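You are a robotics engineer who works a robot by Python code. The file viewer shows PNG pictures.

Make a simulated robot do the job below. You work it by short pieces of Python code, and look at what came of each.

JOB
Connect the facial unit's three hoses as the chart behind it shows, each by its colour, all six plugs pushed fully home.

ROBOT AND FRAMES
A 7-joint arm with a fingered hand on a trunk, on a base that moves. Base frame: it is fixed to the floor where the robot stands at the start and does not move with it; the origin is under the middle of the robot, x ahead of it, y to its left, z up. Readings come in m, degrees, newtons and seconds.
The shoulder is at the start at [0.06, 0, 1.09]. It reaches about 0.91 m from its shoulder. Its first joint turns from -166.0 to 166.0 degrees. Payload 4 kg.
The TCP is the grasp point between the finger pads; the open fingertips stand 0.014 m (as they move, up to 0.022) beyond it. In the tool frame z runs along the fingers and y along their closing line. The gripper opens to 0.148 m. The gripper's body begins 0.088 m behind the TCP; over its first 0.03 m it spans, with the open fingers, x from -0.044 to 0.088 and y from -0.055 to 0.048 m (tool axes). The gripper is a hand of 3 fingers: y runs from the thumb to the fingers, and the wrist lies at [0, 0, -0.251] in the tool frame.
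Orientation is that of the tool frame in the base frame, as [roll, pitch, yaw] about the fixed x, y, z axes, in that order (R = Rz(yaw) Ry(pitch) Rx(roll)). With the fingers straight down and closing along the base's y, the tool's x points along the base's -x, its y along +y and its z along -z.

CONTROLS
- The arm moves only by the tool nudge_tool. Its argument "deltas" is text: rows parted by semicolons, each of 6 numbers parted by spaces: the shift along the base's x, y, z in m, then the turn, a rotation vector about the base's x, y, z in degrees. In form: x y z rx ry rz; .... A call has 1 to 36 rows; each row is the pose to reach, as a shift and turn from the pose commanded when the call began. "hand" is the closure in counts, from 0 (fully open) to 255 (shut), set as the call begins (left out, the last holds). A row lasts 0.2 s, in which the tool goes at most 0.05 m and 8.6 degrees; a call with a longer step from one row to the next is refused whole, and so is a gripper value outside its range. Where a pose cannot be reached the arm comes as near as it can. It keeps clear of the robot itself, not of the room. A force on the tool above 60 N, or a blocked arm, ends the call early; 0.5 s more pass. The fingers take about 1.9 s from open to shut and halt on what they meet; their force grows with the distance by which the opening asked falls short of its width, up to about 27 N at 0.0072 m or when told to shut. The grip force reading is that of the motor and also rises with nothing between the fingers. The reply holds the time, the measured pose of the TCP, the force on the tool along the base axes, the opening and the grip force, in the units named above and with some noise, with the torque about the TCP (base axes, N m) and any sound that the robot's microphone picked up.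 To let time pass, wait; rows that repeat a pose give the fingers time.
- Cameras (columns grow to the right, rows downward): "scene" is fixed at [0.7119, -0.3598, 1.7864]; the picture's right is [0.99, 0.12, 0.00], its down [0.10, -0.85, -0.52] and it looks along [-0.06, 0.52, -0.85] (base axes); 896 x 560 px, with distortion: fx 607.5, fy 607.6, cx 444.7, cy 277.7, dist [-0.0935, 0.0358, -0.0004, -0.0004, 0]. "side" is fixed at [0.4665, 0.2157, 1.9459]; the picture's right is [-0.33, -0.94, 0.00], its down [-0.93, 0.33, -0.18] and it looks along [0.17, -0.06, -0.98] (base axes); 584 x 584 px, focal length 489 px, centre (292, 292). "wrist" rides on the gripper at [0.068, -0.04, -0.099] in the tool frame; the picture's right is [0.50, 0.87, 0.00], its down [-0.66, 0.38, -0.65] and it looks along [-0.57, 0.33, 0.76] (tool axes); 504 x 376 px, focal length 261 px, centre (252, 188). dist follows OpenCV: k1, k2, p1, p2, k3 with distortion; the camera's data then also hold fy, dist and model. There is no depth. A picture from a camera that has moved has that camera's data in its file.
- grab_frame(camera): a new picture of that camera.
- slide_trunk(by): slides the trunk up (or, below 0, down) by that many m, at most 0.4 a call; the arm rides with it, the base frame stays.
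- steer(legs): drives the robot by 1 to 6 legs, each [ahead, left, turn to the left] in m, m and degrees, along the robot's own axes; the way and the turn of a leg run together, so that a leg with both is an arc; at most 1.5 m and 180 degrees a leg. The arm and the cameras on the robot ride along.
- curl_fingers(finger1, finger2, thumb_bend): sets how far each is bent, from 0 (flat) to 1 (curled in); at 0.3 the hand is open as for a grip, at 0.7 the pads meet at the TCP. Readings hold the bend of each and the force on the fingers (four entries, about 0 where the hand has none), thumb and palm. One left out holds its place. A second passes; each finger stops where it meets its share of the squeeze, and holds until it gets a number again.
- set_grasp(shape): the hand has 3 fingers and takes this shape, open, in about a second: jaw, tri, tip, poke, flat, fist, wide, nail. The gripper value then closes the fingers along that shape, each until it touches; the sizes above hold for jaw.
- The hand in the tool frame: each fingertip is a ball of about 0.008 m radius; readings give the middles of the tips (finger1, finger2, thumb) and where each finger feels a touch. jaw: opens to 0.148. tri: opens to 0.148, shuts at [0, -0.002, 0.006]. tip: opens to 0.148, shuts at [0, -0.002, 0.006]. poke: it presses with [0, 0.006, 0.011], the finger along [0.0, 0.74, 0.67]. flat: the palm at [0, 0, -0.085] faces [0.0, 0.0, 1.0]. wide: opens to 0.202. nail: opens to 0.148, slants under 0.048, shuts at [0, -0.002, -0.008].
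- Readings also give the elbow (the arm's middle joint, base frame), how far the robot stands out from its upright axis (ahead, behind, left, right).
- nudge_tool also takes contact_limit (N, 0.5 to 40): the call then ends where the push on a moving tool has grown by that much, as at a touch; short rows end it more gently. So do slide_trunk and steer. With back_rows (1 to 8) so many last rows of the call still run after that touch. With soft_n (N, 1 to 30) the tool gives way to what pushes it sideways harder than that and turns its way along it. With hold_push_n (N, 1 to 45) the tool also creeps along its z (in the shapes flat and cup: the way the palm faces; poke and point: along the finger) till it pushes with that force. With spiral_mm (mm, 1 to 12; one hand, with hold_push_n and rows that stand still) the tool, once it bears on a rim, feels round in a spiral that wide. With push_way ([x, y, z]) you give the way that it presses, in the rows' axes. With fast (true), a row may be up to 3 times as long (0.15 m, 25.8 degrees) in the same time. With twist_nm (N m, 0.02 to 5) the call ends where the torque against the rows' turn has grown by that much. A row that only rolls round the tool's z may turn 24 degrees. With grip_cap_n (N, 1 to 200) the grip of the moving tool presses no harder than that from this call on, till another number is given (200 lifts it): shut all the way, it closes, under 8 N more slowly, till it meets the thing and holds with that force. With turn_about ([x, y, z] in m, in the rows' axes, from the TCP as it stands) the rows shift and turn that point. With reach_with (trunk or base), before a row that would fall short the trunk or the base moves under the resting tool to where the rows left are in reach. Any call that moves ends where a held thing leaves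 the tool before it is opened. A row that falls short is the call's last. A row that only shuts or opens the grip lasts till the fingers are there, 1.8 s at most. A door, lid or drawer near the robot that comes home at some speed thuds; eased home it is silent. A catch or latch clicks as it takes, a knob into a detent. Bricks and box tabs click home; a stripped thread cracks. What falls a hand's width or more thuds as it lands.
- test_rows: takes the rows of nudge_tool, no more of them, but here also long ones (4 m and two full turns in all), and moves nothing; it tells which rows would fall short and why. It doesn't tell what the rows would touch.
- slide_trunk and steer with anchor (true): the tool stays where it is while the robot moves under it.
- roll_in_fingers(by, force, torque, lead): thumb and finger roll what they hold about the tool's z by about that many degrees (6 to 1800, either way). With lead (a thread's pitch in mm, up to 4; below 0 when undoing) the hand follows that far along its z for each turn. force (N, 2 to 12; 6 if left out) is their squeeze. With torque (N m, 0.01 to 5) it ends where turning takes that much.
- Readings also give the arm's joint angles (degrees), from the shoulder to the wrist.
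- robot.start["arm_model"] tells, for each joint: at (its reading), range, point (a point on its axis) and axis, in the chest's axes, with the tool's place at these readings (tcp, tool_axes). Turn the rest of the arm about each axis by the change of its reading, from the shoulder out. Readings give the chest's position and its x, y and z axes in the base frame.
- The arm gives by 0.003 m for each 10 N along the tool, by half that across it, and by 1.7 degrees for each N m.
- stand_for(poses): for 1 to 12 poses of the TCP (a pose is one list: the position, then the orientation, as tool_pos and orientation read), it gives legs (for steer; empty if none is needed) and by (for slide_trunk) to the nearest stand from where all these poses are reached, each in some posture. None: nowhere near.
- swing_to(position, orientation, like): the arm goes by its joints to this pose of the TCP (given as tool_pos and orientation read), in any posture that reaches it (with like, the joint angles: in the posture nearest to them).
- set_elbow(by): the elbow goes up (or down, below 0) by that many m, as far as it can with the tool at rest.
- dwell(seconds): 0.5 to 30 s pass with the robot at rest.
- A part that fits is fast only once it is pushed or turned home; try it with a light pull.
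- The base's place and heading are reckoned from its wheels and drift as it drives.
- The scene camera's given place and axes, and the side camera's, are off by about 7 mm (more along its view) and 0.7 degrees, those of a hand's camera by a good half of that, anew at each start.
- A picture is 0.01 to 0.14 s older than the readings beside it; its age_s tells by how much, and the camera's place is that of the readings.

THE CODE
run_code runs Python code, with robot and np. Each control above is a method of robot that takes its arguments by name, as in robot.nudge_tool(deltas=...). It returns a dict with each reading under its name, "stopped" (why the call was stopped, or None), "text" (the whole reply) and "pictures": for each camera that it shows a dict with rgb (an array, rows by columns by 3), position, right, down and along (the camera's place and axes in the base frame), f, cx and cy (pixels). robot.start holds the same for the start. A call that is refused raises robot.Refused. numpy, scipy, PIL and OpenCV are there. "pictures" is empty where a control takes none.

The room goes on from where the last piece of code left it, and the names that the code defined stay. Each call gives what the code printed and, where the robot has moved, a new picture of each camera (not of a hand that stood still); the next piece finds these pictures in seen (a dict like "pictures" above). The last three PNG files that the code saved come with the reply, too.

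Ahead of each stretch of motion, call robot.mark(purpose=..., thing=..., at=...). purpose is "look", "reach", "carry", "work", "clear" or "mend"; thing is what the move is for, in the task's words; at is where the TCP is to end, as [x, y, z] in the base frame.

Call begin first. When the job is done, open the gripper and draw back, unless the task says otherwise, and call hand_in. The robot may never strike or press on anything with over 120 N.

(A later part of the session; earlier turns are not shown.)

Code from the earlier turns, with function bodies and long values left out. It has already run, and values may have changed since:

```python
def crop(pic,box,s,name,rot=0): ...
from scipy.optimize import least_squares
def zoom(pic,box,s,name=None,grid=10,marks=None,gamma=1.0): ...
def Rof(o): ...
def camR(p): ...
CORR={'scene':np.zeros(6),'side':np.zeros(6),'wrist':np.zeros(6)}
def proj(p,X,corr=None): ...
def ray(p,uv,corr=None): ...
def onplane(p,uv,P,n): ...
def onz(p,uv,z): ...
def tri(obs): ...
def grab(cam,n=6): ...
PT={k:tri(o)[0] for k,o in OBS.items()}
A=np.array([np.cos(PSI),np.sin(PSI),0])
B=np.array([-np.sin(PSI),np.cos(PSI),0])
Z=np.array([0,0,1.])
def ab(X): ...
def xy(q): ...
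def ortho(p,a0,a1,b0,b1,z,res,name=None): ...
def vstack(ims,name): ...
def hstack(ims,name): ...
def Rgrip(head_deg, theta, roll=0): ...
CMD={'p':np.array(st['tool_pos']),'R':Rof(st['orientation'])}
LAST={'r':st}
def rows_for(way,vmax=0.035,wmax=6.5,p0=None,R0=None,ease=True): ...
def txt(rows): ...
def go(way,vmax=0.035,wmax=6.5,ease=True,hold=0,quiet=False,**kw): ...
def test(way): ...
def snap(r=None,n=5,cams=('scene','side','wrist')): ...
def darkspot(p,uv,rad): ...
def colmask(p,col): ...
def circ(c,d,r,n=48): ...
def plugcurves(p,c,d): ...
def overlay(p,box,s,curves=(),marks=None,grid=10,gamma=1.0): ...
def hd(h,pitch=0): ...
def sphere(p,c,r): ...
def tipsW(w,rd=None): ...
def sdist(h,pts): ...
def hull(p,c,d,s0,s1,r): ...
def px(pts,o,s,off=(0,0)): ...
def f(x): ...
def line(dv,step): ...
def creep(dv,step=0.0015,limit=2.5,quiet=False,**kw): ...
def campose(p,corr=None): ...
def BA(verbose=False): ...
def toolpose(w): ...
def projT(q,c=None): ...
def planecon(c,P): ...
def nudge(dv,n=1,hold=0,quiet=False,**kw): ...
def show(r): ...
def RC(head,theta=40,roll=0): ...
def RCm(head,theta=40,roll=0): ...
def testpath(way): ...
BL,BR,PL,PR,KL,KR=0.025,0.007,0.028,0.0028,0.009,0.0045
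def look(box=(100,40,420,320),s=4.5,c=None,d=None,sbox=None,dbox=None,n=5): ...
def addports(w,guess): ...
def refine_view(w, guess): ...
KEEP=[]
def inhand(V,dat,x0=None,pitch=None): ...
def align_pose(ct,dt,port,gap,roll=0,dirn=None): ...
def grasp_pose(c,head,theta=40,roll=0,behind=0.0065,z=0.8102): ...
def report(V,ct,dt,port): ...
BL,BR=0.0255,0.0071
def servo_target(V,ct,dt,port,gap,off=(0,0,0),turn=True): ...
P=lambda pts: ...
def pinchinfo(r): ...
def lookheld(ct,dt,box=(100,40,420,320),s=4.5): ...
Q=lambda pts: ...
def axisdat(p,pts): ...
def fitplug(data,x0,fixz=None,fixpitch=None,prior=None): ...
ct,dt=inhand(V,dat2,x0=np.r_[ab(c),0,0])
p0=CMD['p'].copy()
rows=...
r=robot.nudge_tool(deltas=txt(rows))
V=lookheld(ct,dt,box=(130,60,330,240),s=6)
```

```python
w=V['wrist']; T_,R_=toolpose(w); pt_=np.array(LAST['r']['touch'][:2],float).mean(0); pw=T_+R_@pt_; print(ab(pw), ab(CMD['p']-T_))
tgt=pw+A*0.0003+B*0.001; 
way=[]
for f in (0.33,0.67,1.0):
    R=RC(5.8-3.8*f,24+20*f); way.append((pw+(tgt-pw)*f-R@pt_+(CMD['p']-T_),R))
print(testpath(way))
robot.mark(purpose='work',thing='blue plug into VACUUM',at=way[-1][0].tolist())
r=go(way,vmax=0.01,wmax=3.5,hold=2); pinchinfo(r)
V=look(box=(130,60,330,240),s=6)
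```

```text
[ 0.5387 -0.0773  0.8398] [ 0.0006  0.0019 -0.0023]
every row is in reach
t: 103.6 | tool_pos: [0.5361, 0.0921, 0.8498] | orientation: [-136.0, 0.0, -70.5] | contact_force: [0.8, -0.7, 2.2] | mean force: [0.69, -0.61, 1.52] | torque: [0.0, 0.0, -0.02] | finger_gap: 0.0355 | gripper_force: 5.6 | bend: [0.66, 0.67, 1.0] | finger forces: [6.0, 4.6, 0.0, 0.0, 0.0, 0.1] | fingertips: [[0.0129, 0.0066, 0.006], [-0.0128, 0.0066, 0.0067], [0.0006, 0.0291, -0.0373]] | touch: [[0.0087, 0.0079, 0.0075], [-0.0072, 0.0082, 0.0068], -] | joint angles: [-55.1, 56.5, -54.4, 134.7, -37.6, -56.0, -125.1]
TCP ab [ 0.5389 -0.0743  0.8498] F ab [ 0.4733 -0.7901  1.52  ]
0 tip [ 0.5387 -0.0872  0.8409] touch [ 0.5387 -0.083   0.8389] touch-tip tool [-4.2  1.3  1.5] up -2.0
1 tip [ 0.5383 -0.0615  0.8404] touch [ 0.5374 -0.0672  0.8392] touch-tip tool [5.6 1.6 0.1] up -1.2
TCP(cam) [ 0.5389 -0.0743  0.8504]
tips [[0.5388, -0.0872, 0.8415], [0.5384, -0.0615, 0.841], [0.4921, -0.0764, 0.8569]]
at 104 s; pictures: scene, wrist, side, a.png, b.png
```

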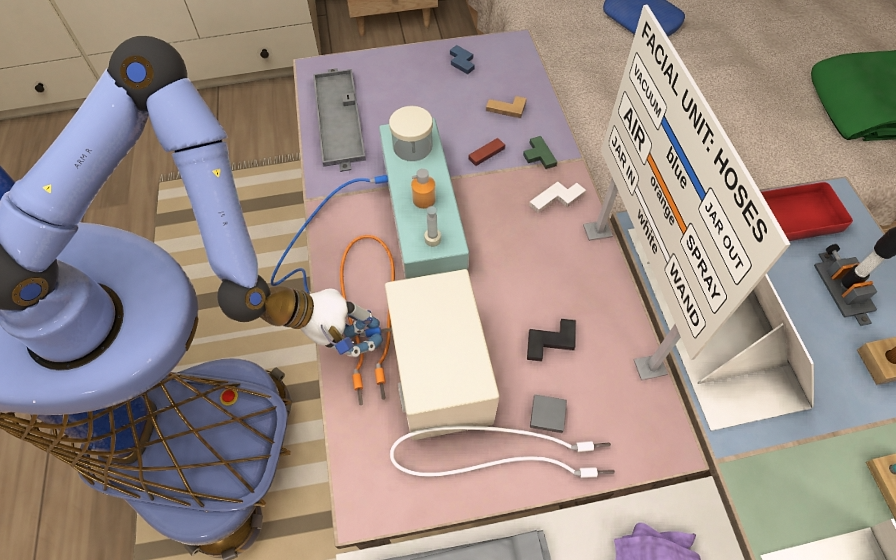

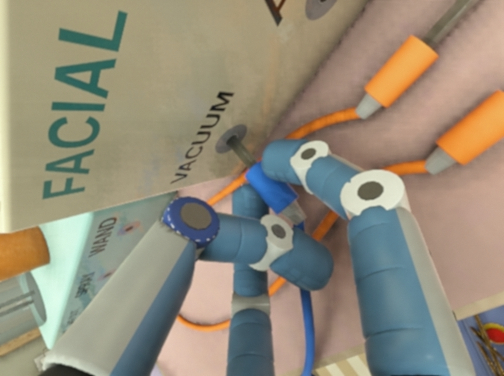

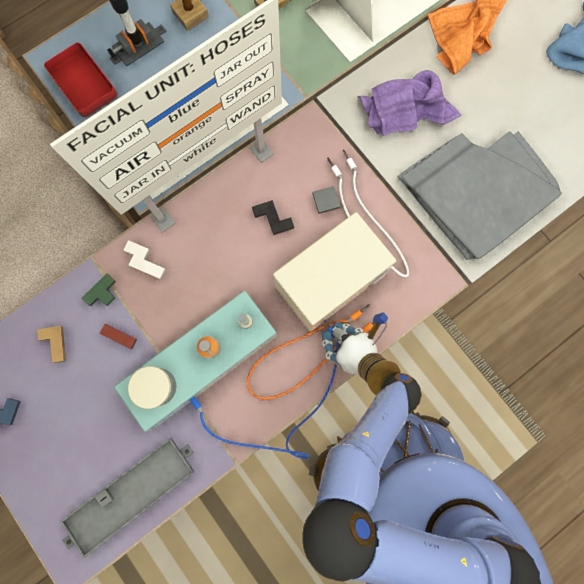

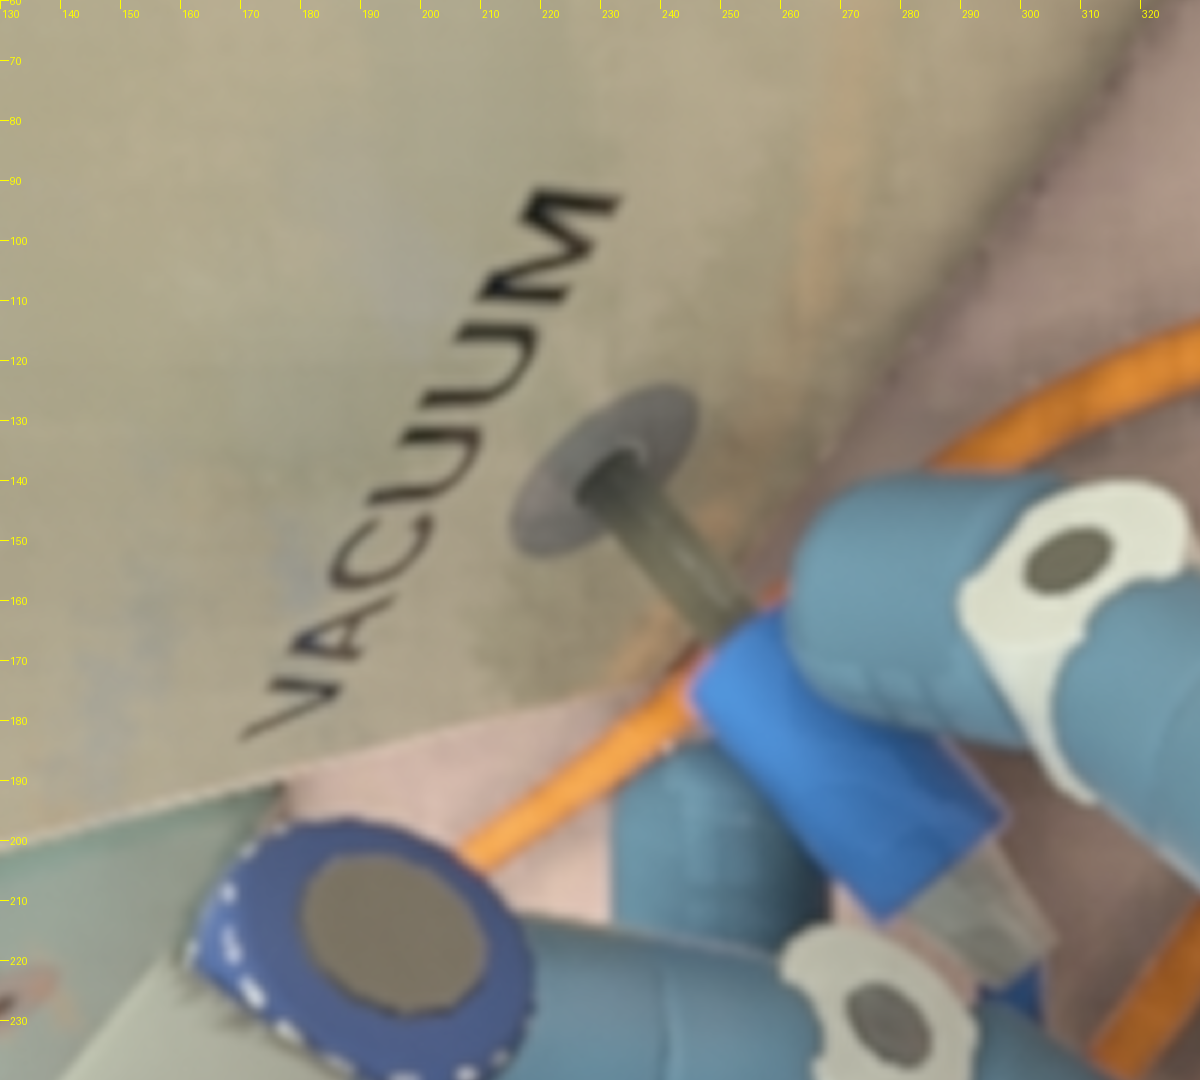

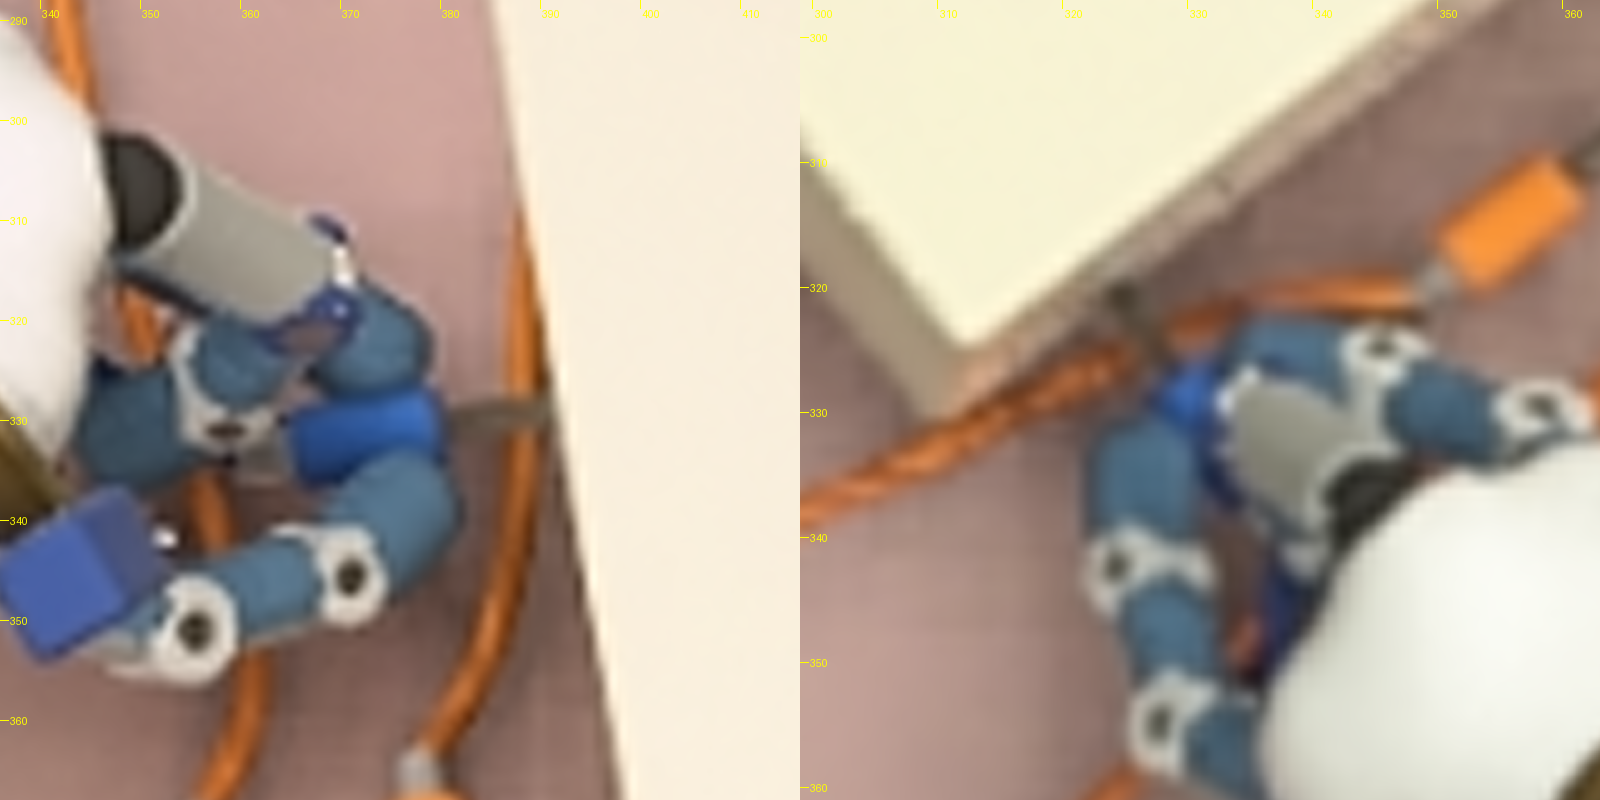

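```python
def rowsgo(lst,**kw):
    p0=CMD['p'].copy(); rows=np.array([np.r_[xy(np.array(q,float)/1000),0,0,0] for q in lst])
    r=robot.nudge_tool(deltas=txt(rows),**kw); LAST['r']=r; show(r)
    if r['stopped']: CMD['p']=np.array(r['tool_pos']); CMD['R']=Rof(r['orientation'])
    else: CMD['p']=p0+rows[-1,:3]
    return r
r=rowsgo([(0.5,-1.4,1.0),(2,-1.4,1.0),(3.5,-1.4,1.0),(5,-1.4,1.0),(5,-1.4,1.0),(5,-1.4,1.0)]); pinchinfo(r)
V=look(box=(130,60,330,240),s=6)
```

```text
t: 104.8 | tool_pos: [0.5412, 0.091, 0.8502] | orientation: [-136.2, 0.0, -70.6] | contact_force: [-5.0, -1.0, 0.8] | mean force: [-5.7, -1.06, 1.38] | torque: [-0.04, 0.05, 0.02] | finger_gap: 0.0354 | gripper_force: 4.9 | bend: [0.66, 0.66, 1.0] | finger forces: [5.5, 5.6, 0.0, 0.1, 0.0, 0.1] | fingertips: [[0.0129, 0.0066, 0.006], [-0.0128, 0.0083, 0.0058], [0.0006, 0.0291, -0.0373]] | touch: [[0.0064, 0.008, 0.0068], [-0.0079, 0.0078, 0.0073], -] | joint angles: [-54.7, 56.3, -54.4, 134.0, -38.4, -55.3, -124.6]
TCP ab [ 0.5434 -0.0769  0.8502] F ab [-5.7537  0.7131  1.38  ]
0 tip [ 0.5432 -0.0898  0.8413] touch [ 0.5425 -0.0833  0.8398] touch-tip tool [-6.5  1.4  0.8] up -1.5
1 tip [ 0.541  -0.0642  0.8403] touch [ 0.5426 -0.069   0.8395] touch-tip tool [ 4.9 -0.5  1.5] up -0.7
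TCP(cam) [ 0.5414 -0.0772  0.8503]
tips [[0.5412, -0.0901, 0.8414], [0.539, -0.0644, 0.8404], [0.4946, -0.0793, 0.8571]]
at 105 s; pictures: scene, wrist, side, a.png, b.png
```

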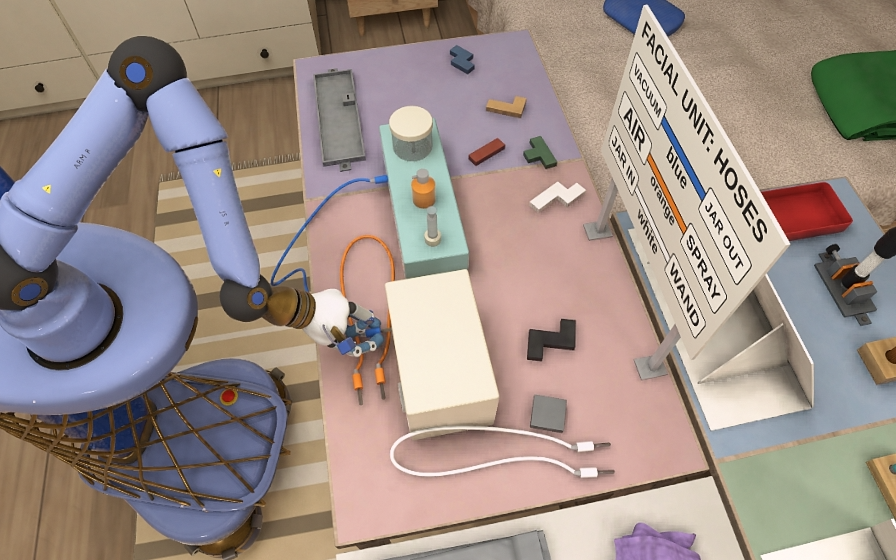

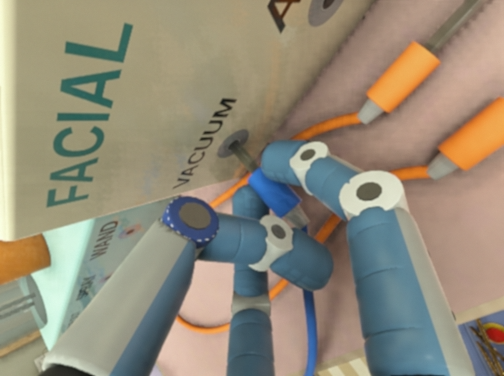

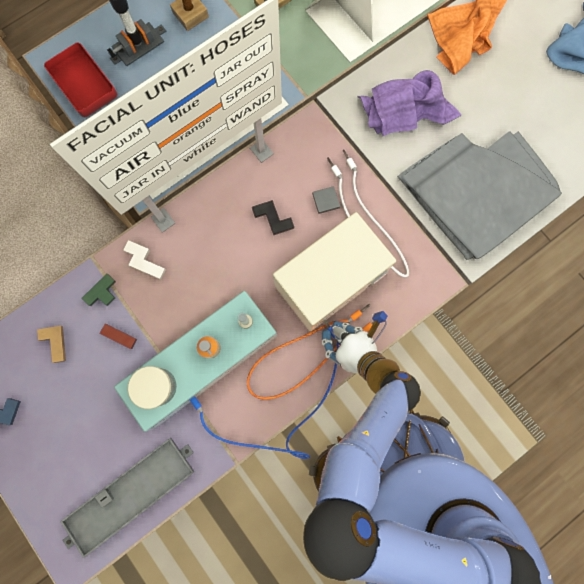

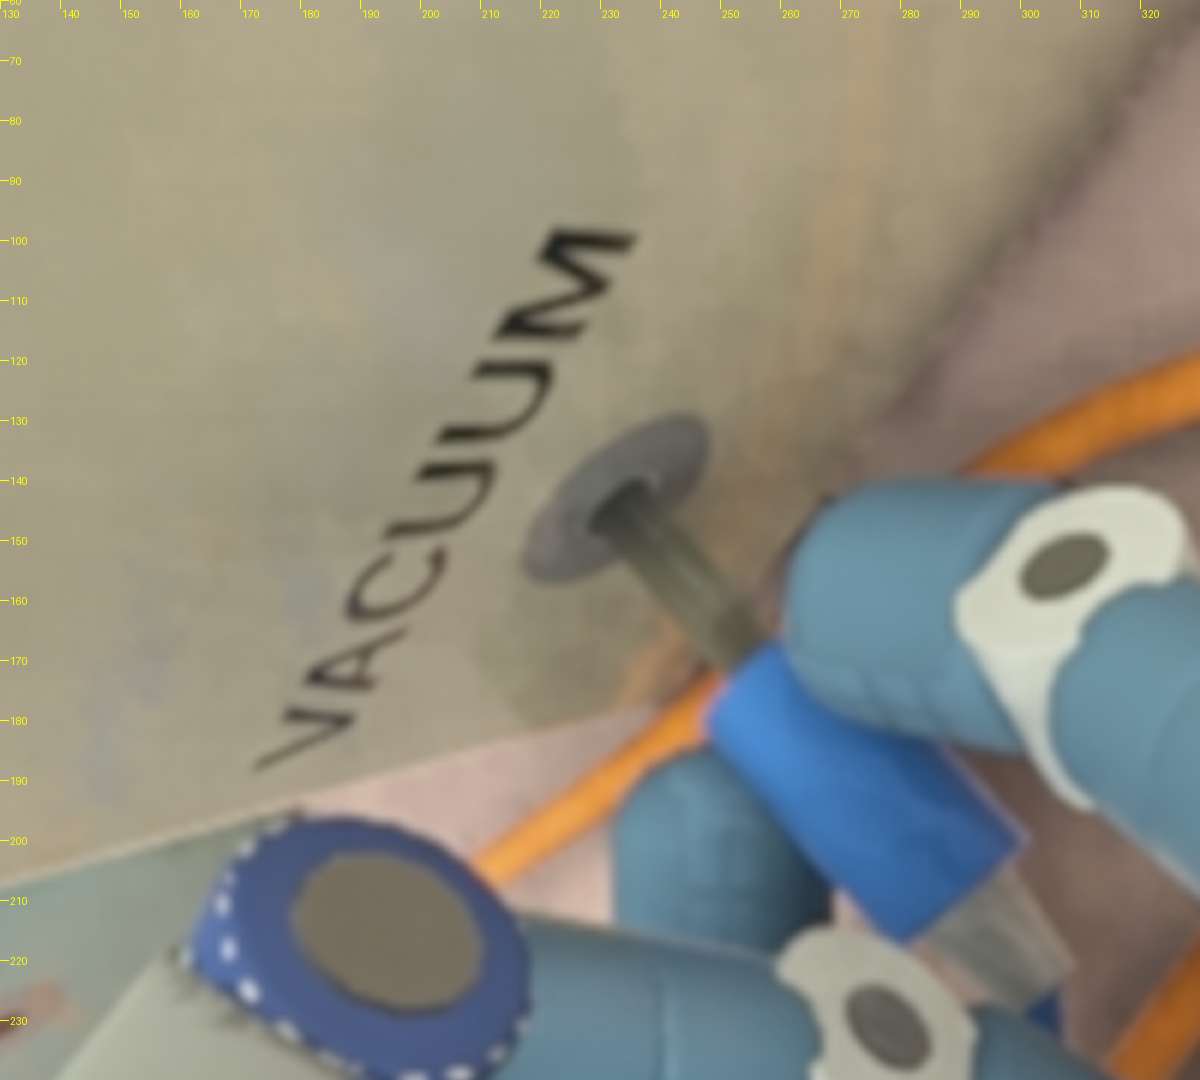

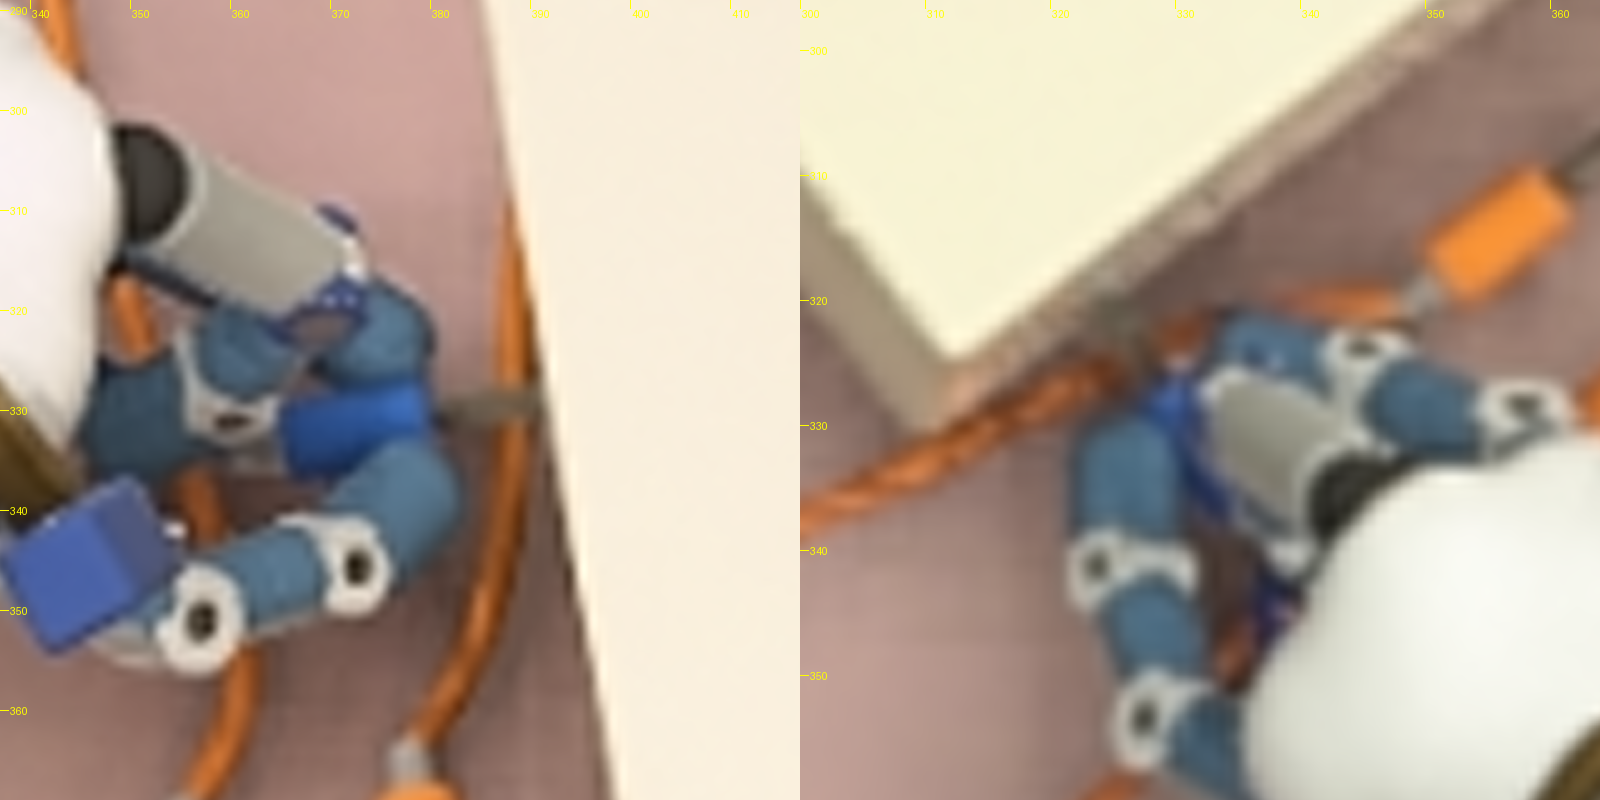

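```python
w=V['wrist']; sc=V['scene']
refine_view(w,[('AIR',6),('WAND',3)]) if False else None
print(proj(w,PT['VAC']),Q([(617,497)]), proj(w,PT['AIR']), darkspot(w,proj(w,PT['AIR']),6))
def refine_pts(w,obs):
    CORR.pop(id(w),None)
    def f(e):
        cc=dict(CORR); cc[id(w)]=e
        return np.concatenate([(proj(w,PT[k],cc)-uv)/0.4 for k,uv in obs]+[e[:3]/0.0008,e[3:]/np.radians(0.1)])
    s=least_squares(f,np.zeros(6),x_scale=1e-3); CORR[id(w)]=s.x; print('view corr mm',ab(s.x[:3])*1000,np.round(s.fun[:-6]*0.4,2)); KEEP.append(w)
refine_pts(w,[('VAC',Q([(617,498)])[0]),('WAND',darkspot(w,proj(w,PT['WAND']),3))])
dat=[(w,'b',Q([(707,722),(780,812),(885,930),(740,668),(775,643),(950,760),(1022,838)])),
     (w,'p',Q([(615,545),(665,603),(718,665),(665,505),(715,570),(762,632)])),(w,'e',Q([(1045,990)]))]
def inport(port):
    def pr(c,d):
        v=PT[port]-c; v=v-d*(v@d); return np.array([v@B,v@Z])/0.0003
    return pr
c,h,pt=fitplug(dat,[0.535,-0.076,0.84,0,0],prior=inport('VAC')); d=hd(h,pt)
print('depth',((c+d*(BL/2+PL))-PT['VAC'])@A, 'tips',ab(tipsW(w)))
overlay(w,(130,60,330,240),5,plugcurves(w,c,d),marks=[proj(w,PT['VAC'])]).save('a.png')
```

```text
[232.6659 145.5496] [[232.8333 142.8333]] [328.5086   0.6533] [326.7321   3.1136]
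view corr mm [-0.5564  1.1069 -0.1634] [ 0.    0.35 -0.04 -0.33]
plug [ 0.5319 -0.0763  0.8396  0.3668  1.3532] sd [0.0003 0.0004 0.0006 0.738  1.1291] res [-0.1 -0.5 -1.1  0.6  0.  -0.8 -0.5 -0.3 -0.3 -0.2  0.5 -0.5 -1.4 -0.5 -0.3 -0.2 -0.1]
depth 0.006150385622693122 tips [[ 0.5406 -0.089   0.8413]
 [ 0.5385 -0.0633  0.8402]
 [ 0.4941 -0.0782  0.857 ]]
at 105 s; pictures: a.png
```

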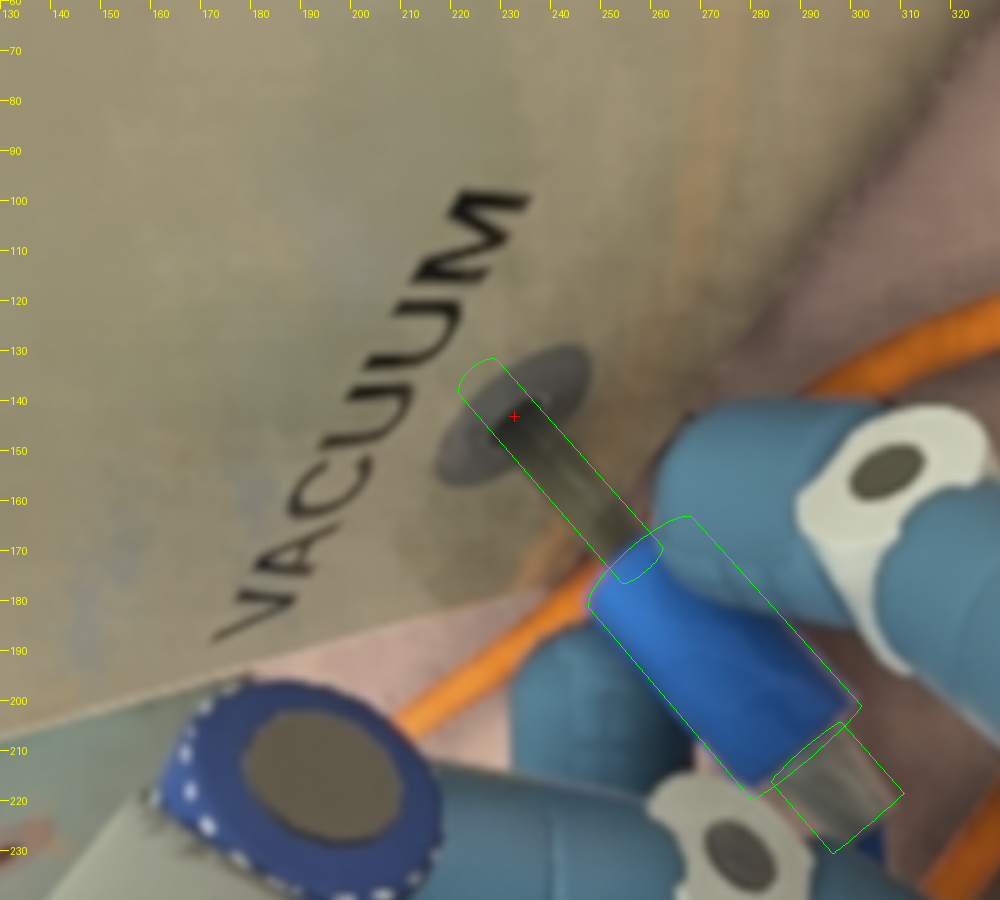

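```python
r=rowsgo([(0.2,0.3,0.8),(0.4,0.5,1.6),(0.4,0.5,1.6),(0.4,0.5,1.6),(0.4,0.5,1.6)]); pinchinfo(r)
V=look(box=(130,60,330,240),s=6,c=c,d=d)
```

```text
t: 106.0 | tool_pos: [0.5394, 0.0906, 0.851] | orientation: [-136.2, -0.1, -70.7] | contact_force: [-4.1, -2.1, 0.0] | mean force: [-4.0, -1.85, -0.08] | torque: [-0.04, 0.06, -0.03] | finger_gap: 0.036 | gripper_force: 5.6 | bend: [0.66, 0.66, 1.0] | finger forces: [5.5, 5.1, 0.0, 0.1, 0.0, 0.1] | fingertips: [[0.0129, 0.0066, 0.006], [-0.0128, 0.0083, 0.0058], [0.0006, 0.0291, -0.0373]] | touch: [[0.0074, 0.0077, 0.0084], [-0.0064, 0.0089, 0.0066], -] | joint angles: [-54.9, 56.0, -54.6, 134.0, -38.6, -55.0, -124.5]
TCP ab [ 0.5415 -0.0767  0.851 ] F ab [-4.3721 -0.5539 -0.08  ]
0 tip [ 0.5413 -0.0897  0.8421] touch [ 0.542  -0.0841  0.8396] touch-tip tool [-5.5  1.1  2.4] up -2.5
1 tip [ 0.5392 -0.064   0.841 ] touch [ 0.5395 -0.0704  0.8401] touch-tip tool [6.4 0.6 0.8] up -1.0
TCP(cam) [ 0.5419 -0.0764  0.8529]
tips [[0.5417, -0.0893, 0.844], [0.5395, -0.0636, 0.8429], [0.4952, -0.0784, 0.8597]]
at 106 s; pictures: scene, wrist, side, a.png, b.png
```

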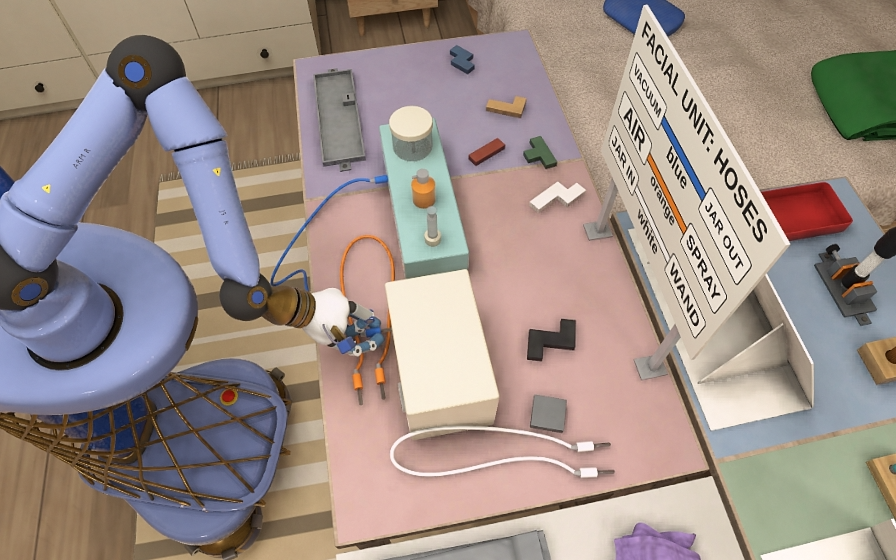

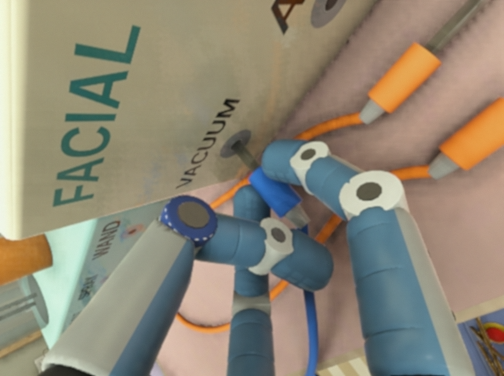

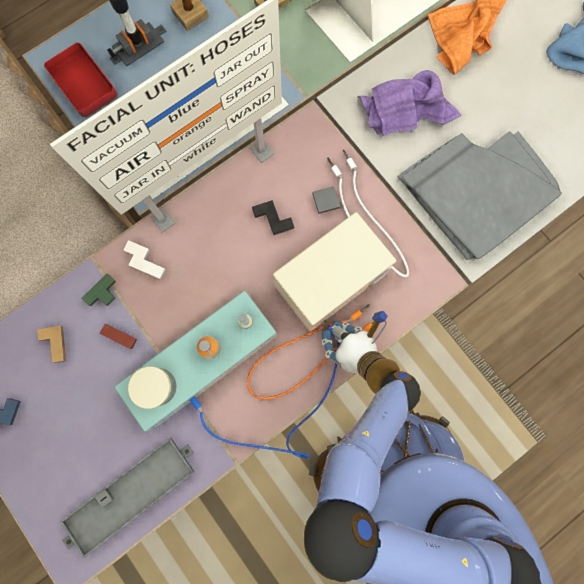

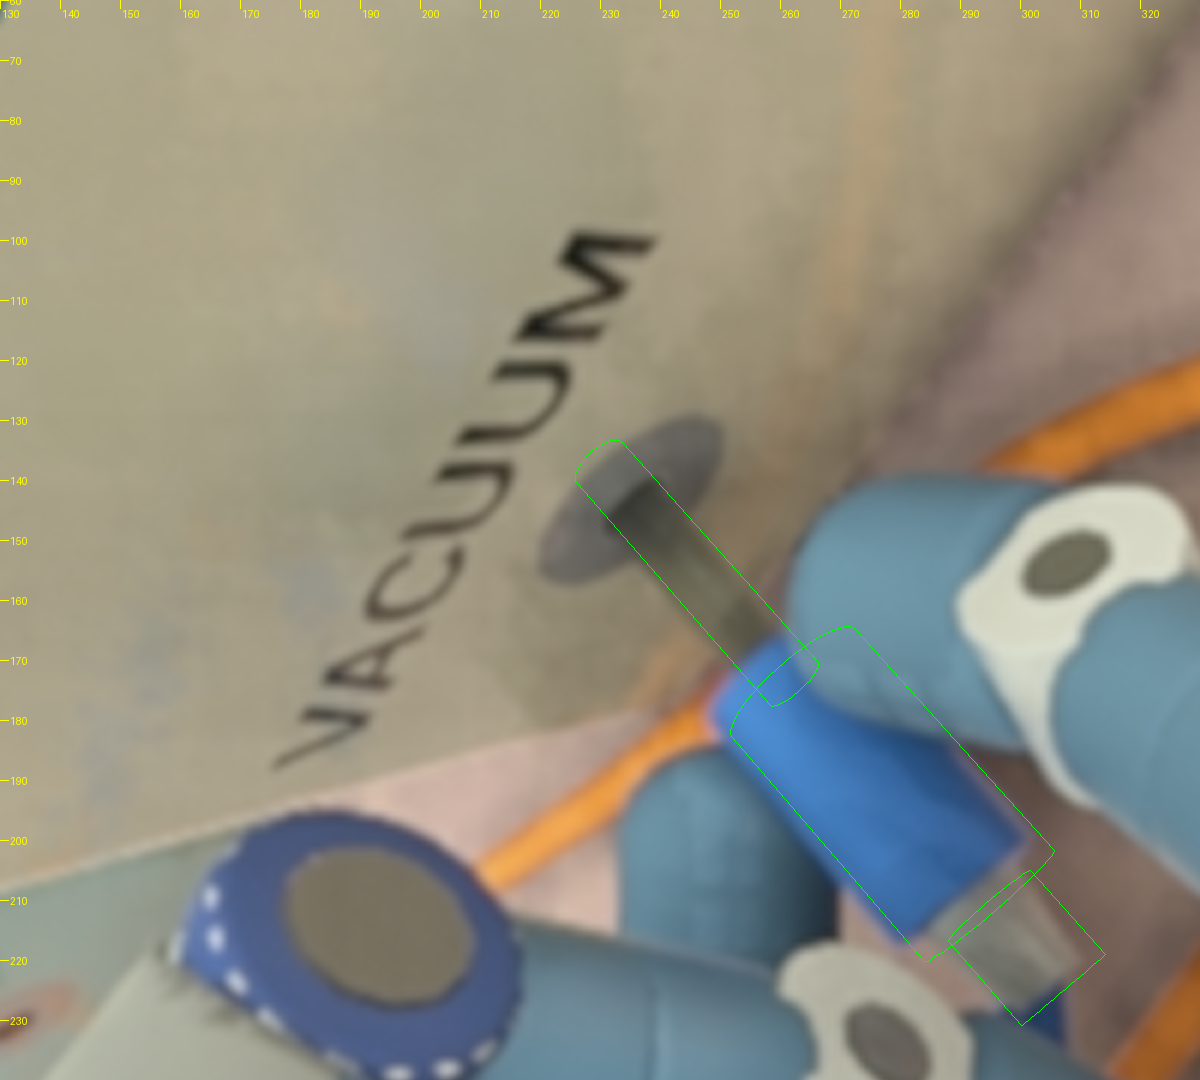

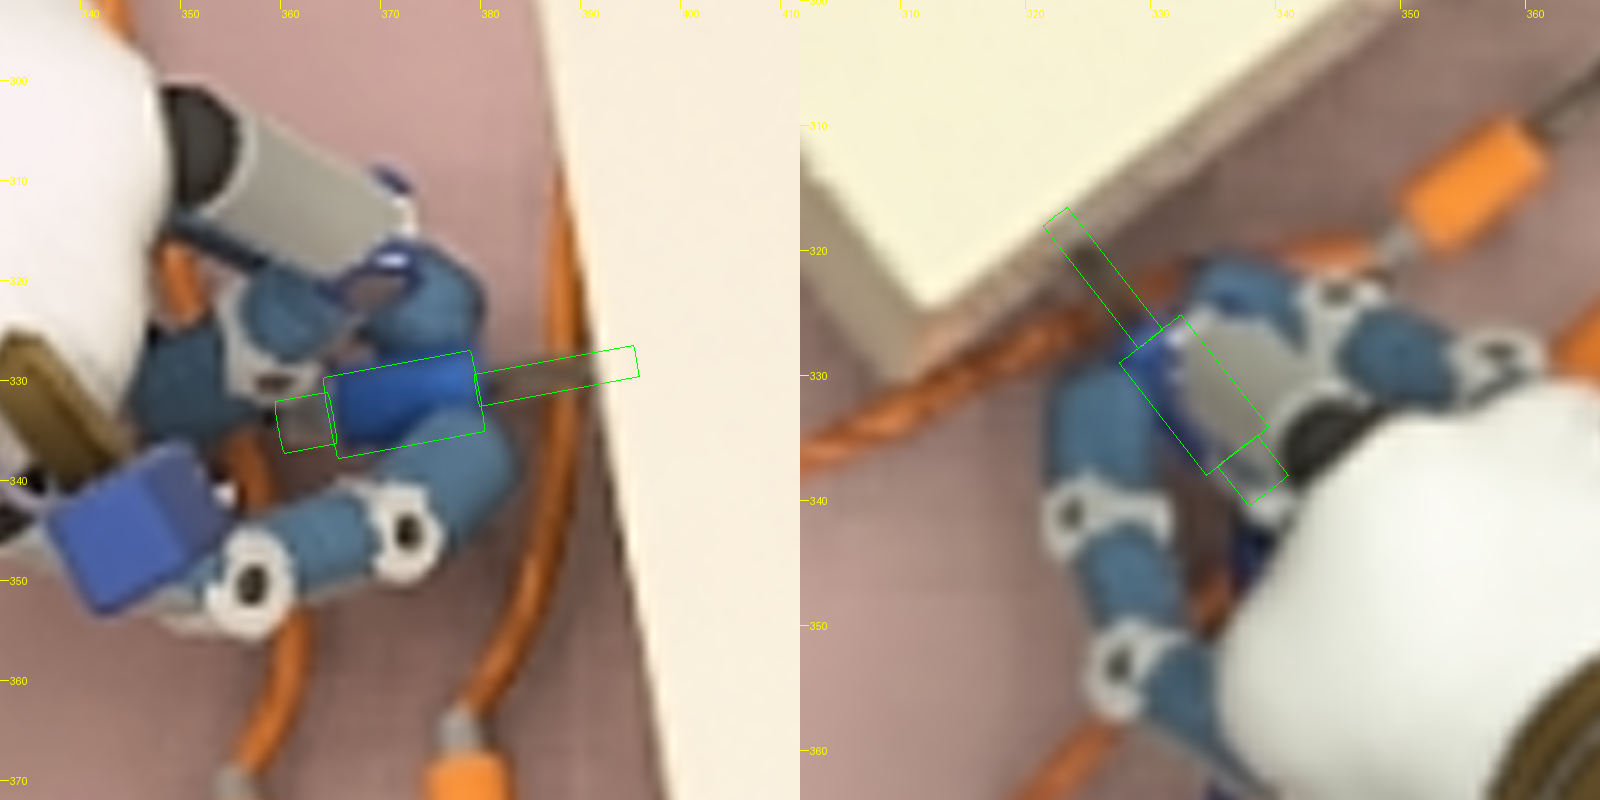

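```python
robot.mark(purpose='work',thing='blue plug into VACUUM',at=(PT['VAC']-A*0.0265+Z*0.0098).tolist())
r=robot.curl_fingers(finger1=0.63,finger2=0.63); LAST['r']=r; show(r)
print('CMD',ab(CMD['p']))
T0=np.array(r['tool_pos'])
dv=xy([0.5165,-0.0762,0.8500])-T0; print(ab(dv))
r=go([(CMD['p']+dv,RC(0.5,44))],vmax=0.008,hold=1)
V=look(box=(130,60,330,240),s=6,c=c+A*0.0007,d=A)
```

```text
t: 107.1 | tool_pos: [0.5422, 0.0942, 0.851] | orientation: [-136.0, 0.0, -70.4] | contact_force: [-0.2, -0.2, 0.8] | mean force: [-0.8, -0.4, -0.02] | torque: [0.02, -0.02, -0.01] | finger_gap: 0.0359 | gripper_force: 0.0 | bend: [0.62, 0.63, 1.0] | finger forces: [0.0, 0.0, 0.1, 0.0, 0.0, 0.0] | fingertips: [[0.0183, 0.0104, 0.0058], [-0.0184, 0.01, 0.0058], [0.0006, 0.0291, -0.0373]] | joint angles: [-54.9, 56.1, -54.5, 133.8, -38.4, -55.2, -124.5]
TCP ab [ 0.5453 -0.0742  0.851 ] F ab [-0.8835 -0.1394 -0.02  ]
CMD [ 0.5456 -0.0759  0.8513]
[-0.0288 -0.002  -0.001 ]
t: 108.8 | tool_pos: [0.5153, 0.0826, 0.8501] | orientation: [-136.0, 0.1, -72.0] | contact_force: [0.0, -0.5, -0.1] | torque: [0.01, -0.02, 0.0] | finger_gap: 0.0363 | gripper_force: 0.0 | bend: [0.63, 0.63, 1.0] | finger forces: [0.0, 0.0, 0.0, 0.0, 0.0, 0.1] | fingertips: [[0.0177, 0.0103, 0.0058], [-0.0184, 0.01, 0.0058], [0.0006, 0.0291, -0.0373]] | joint angles: [-56.3, 55.7, -54.9, 139.2, -35.4, -57.7, -126.9]
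TCP ab [ 0.5162 -0.0771  0.8501] F ab [-0.1512 -0.4766 -0.1   ]
TCP(cam) [ 0.5155 -0.077   0.8516]
tips [[0.5123, -0.0947, 0.8402], [0.5122, -0.0586, 0.8404], [0.4687, -0.0779, 0.8582]]
at 109 s; pictures: scene, wrist, side, a.png, b.png
```

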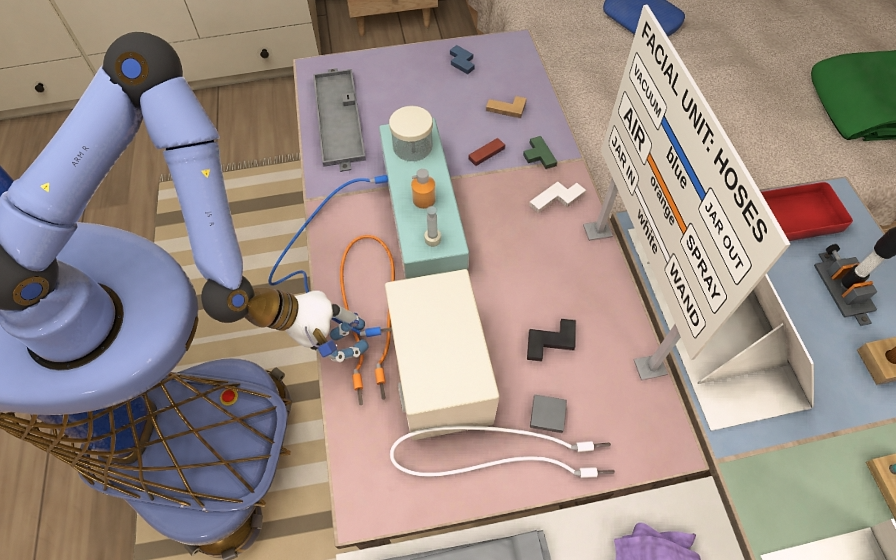

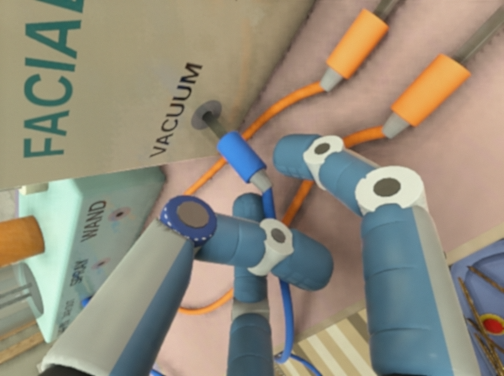

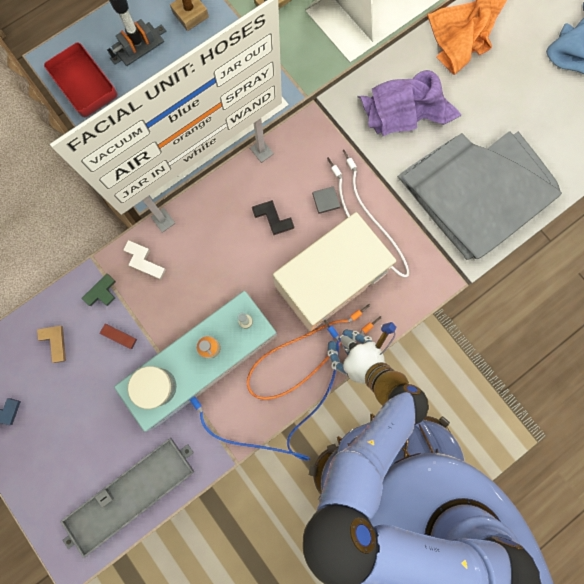

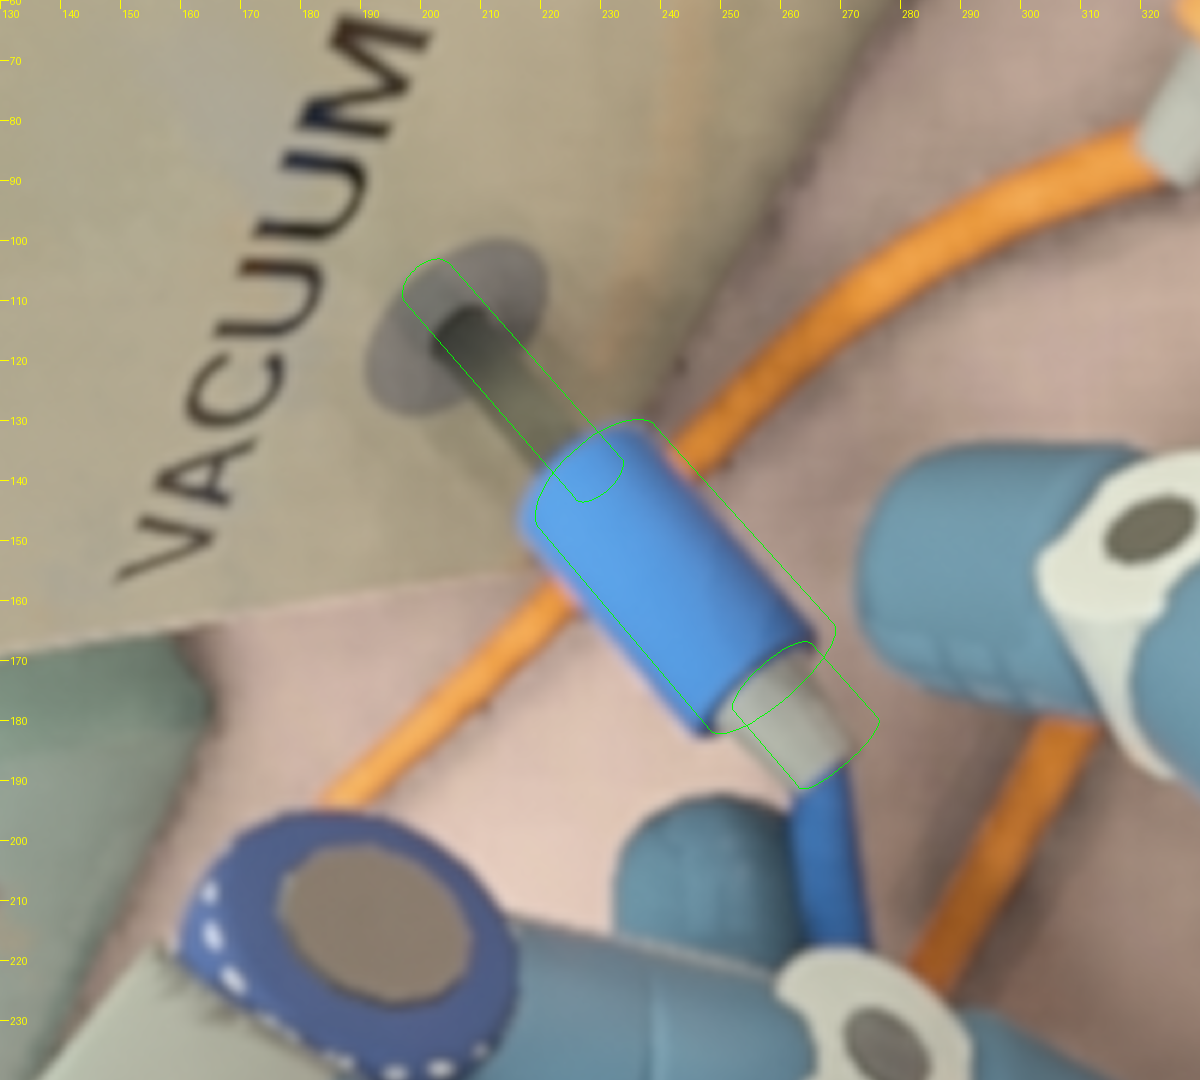

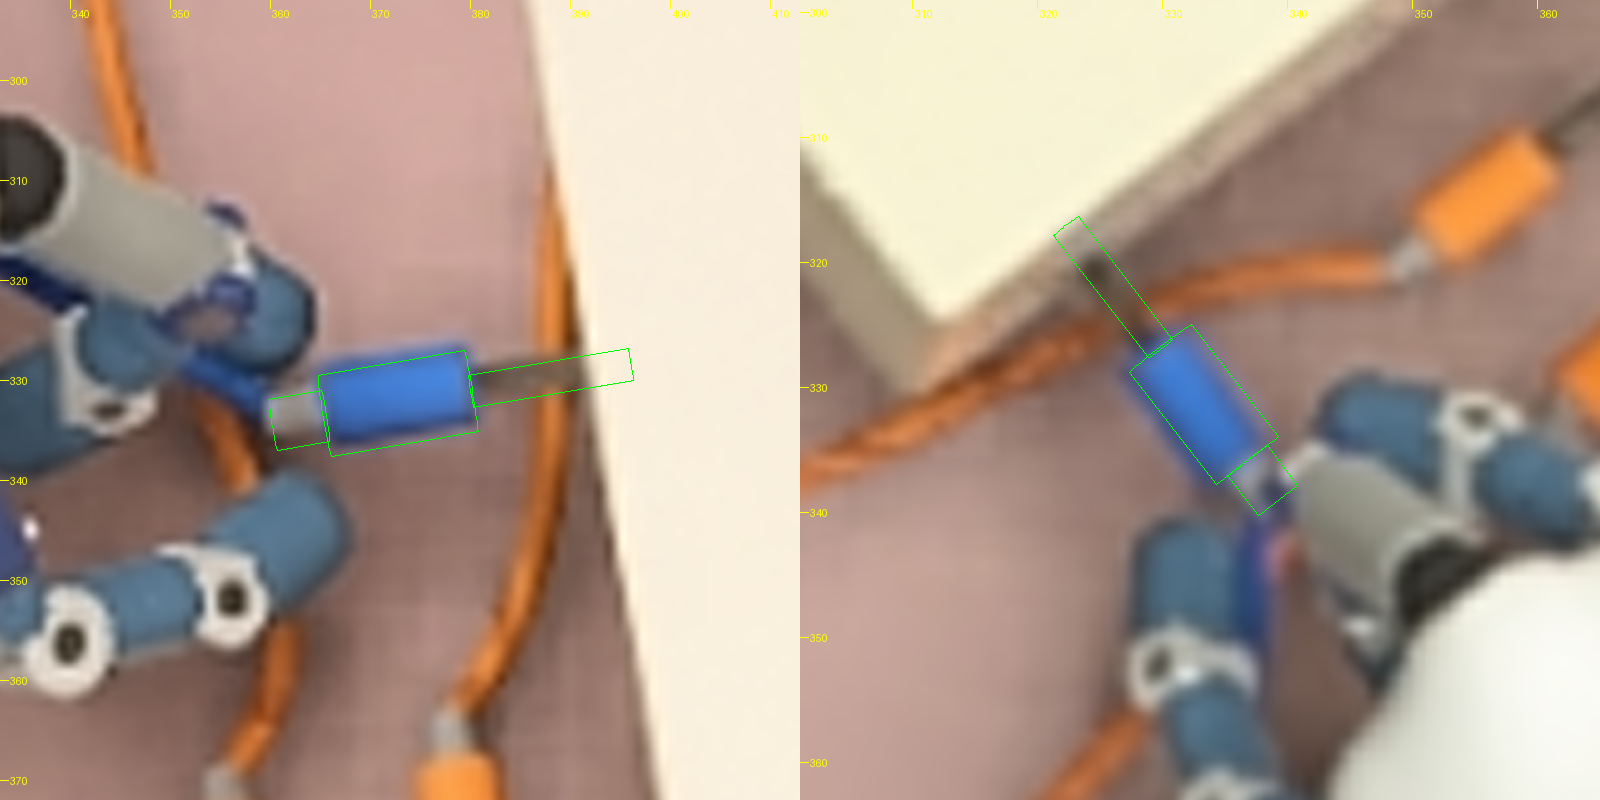

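```python
r=robot.curl_fingers(finger1=0.71,finger2=0.71); LAST['r']=r; show(r); pinchinfo(r)
if not r['stopped']:
    r=rowsgo([(1.5,0.7,-0.5)]+[(x,1.0,-0.7) for x in np.arange(3.5,16,2)]+[(15.5,1.0,-0.7)]*2,contact_limit=25); pinchinfo(r)
V=look(box=(130,60,330,240),s=6,c=PT['VAC']-A*BL/2,d=A)
```

```text
t: 110.1 | tool_pos: [0.5146, 0.0836, 0.8512] | orientation: [-136.2, -0.1, -71.9] | contact_force: [-2.1, 0.3, -1.1] | mean force: [-1.42, -0.28, -0.01] | torque: [0.03, 0.05, -0.02] | finger_gap: 0.0378 | gripper_force: 7.1 | bend: [0.7, 0.67, 1.0] | finger forces: [7.1, 7.7, 0.1, 0.0, 0.1, 0.0] | fingertips: [[0.0083, 0.0029, 0.0067], [-0.0117, 0.0029, 0.0079], [-0.0008, 0.0282, -0.0402]] | touch: [[0.0027, 0.0024, 0.0097], [-0.0057, 0.0032, 0.0097], -] | joint angles: [-56.3, 55.6, -55.0, 139.3, -35.5, -57.6, -126.9]
TCP ab [ 0.5158 -0.0759  0.8512] F ab [-1.4382  0.1625 -0.01  ]
0 tip [ 0.5184 -0.0842  0.8444] touch [ 0.5208 -0.0786  0.8425] touch-tip tool [-5.6 -0.5  3. ] up -1.8
1 tip [ 0.5191 -0.0642  0.8435] touch [ 0.5201 -0.0702  0.842 ] touch-tip tool [6.  0.3 1.8] up -1.5
t: 112.6 | tool_pos: [0.5237, 0.0852, 0.8507] | orientation: [-136.4, 0.0, -72.0] | contact_force: [-13.0, -4.9, 3.1] | mean force: [-12.85, -4.15, 2.7] | torque: [-0.03, 0.17, 0.0] | finger_gap: 0.0362 | gripper_force: 11.7 | bend: [0.69, 0.67, 1.0] | finger forces: [12.4, 11.4, 0.0, 0.1, 0.0, 0.0] | fingertips: [[0.0084, 0.0051, 0.0068], [-0.0111, 0.0064, 0.0079], [0.0007, 0.0281, -0.0389]] | touch: [[0.004, 0.0043, 0.01], [-0.0074, 0.004, 0.0099], -] | joint angles: [-55.8, 55.6, -54.6, 137.0, -36.5, -55.7, -125.6]
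TCP ab [ 0.5249 -0.0771  0.8507] F ab [-13.5033  -0.0703   2.7   ]
0 tip [ 0.526  -0.0855  0.8423] touch [ 0.5288 -0.0811  0.8405] touch-tip tool [-4.4 -0.8  3.2] up -1.8
1 tip [ 0.5257 -0.066   0.8406] touch [ 0.5288 -0.0697  0.8408] touch-tip tool [ 3.7 -2.4  2. ] up 0.2
TCP(cam) [ 0.5254 -0.0792  0.8506]
tips [[0.5265, -0.0876, 0.8421], [0.5262, -0.0681, 0.8404], [0.4783, -0.0802, 0.8593]]
at 113 s; pictures: scene, wrist, side, a.png, b.png
```

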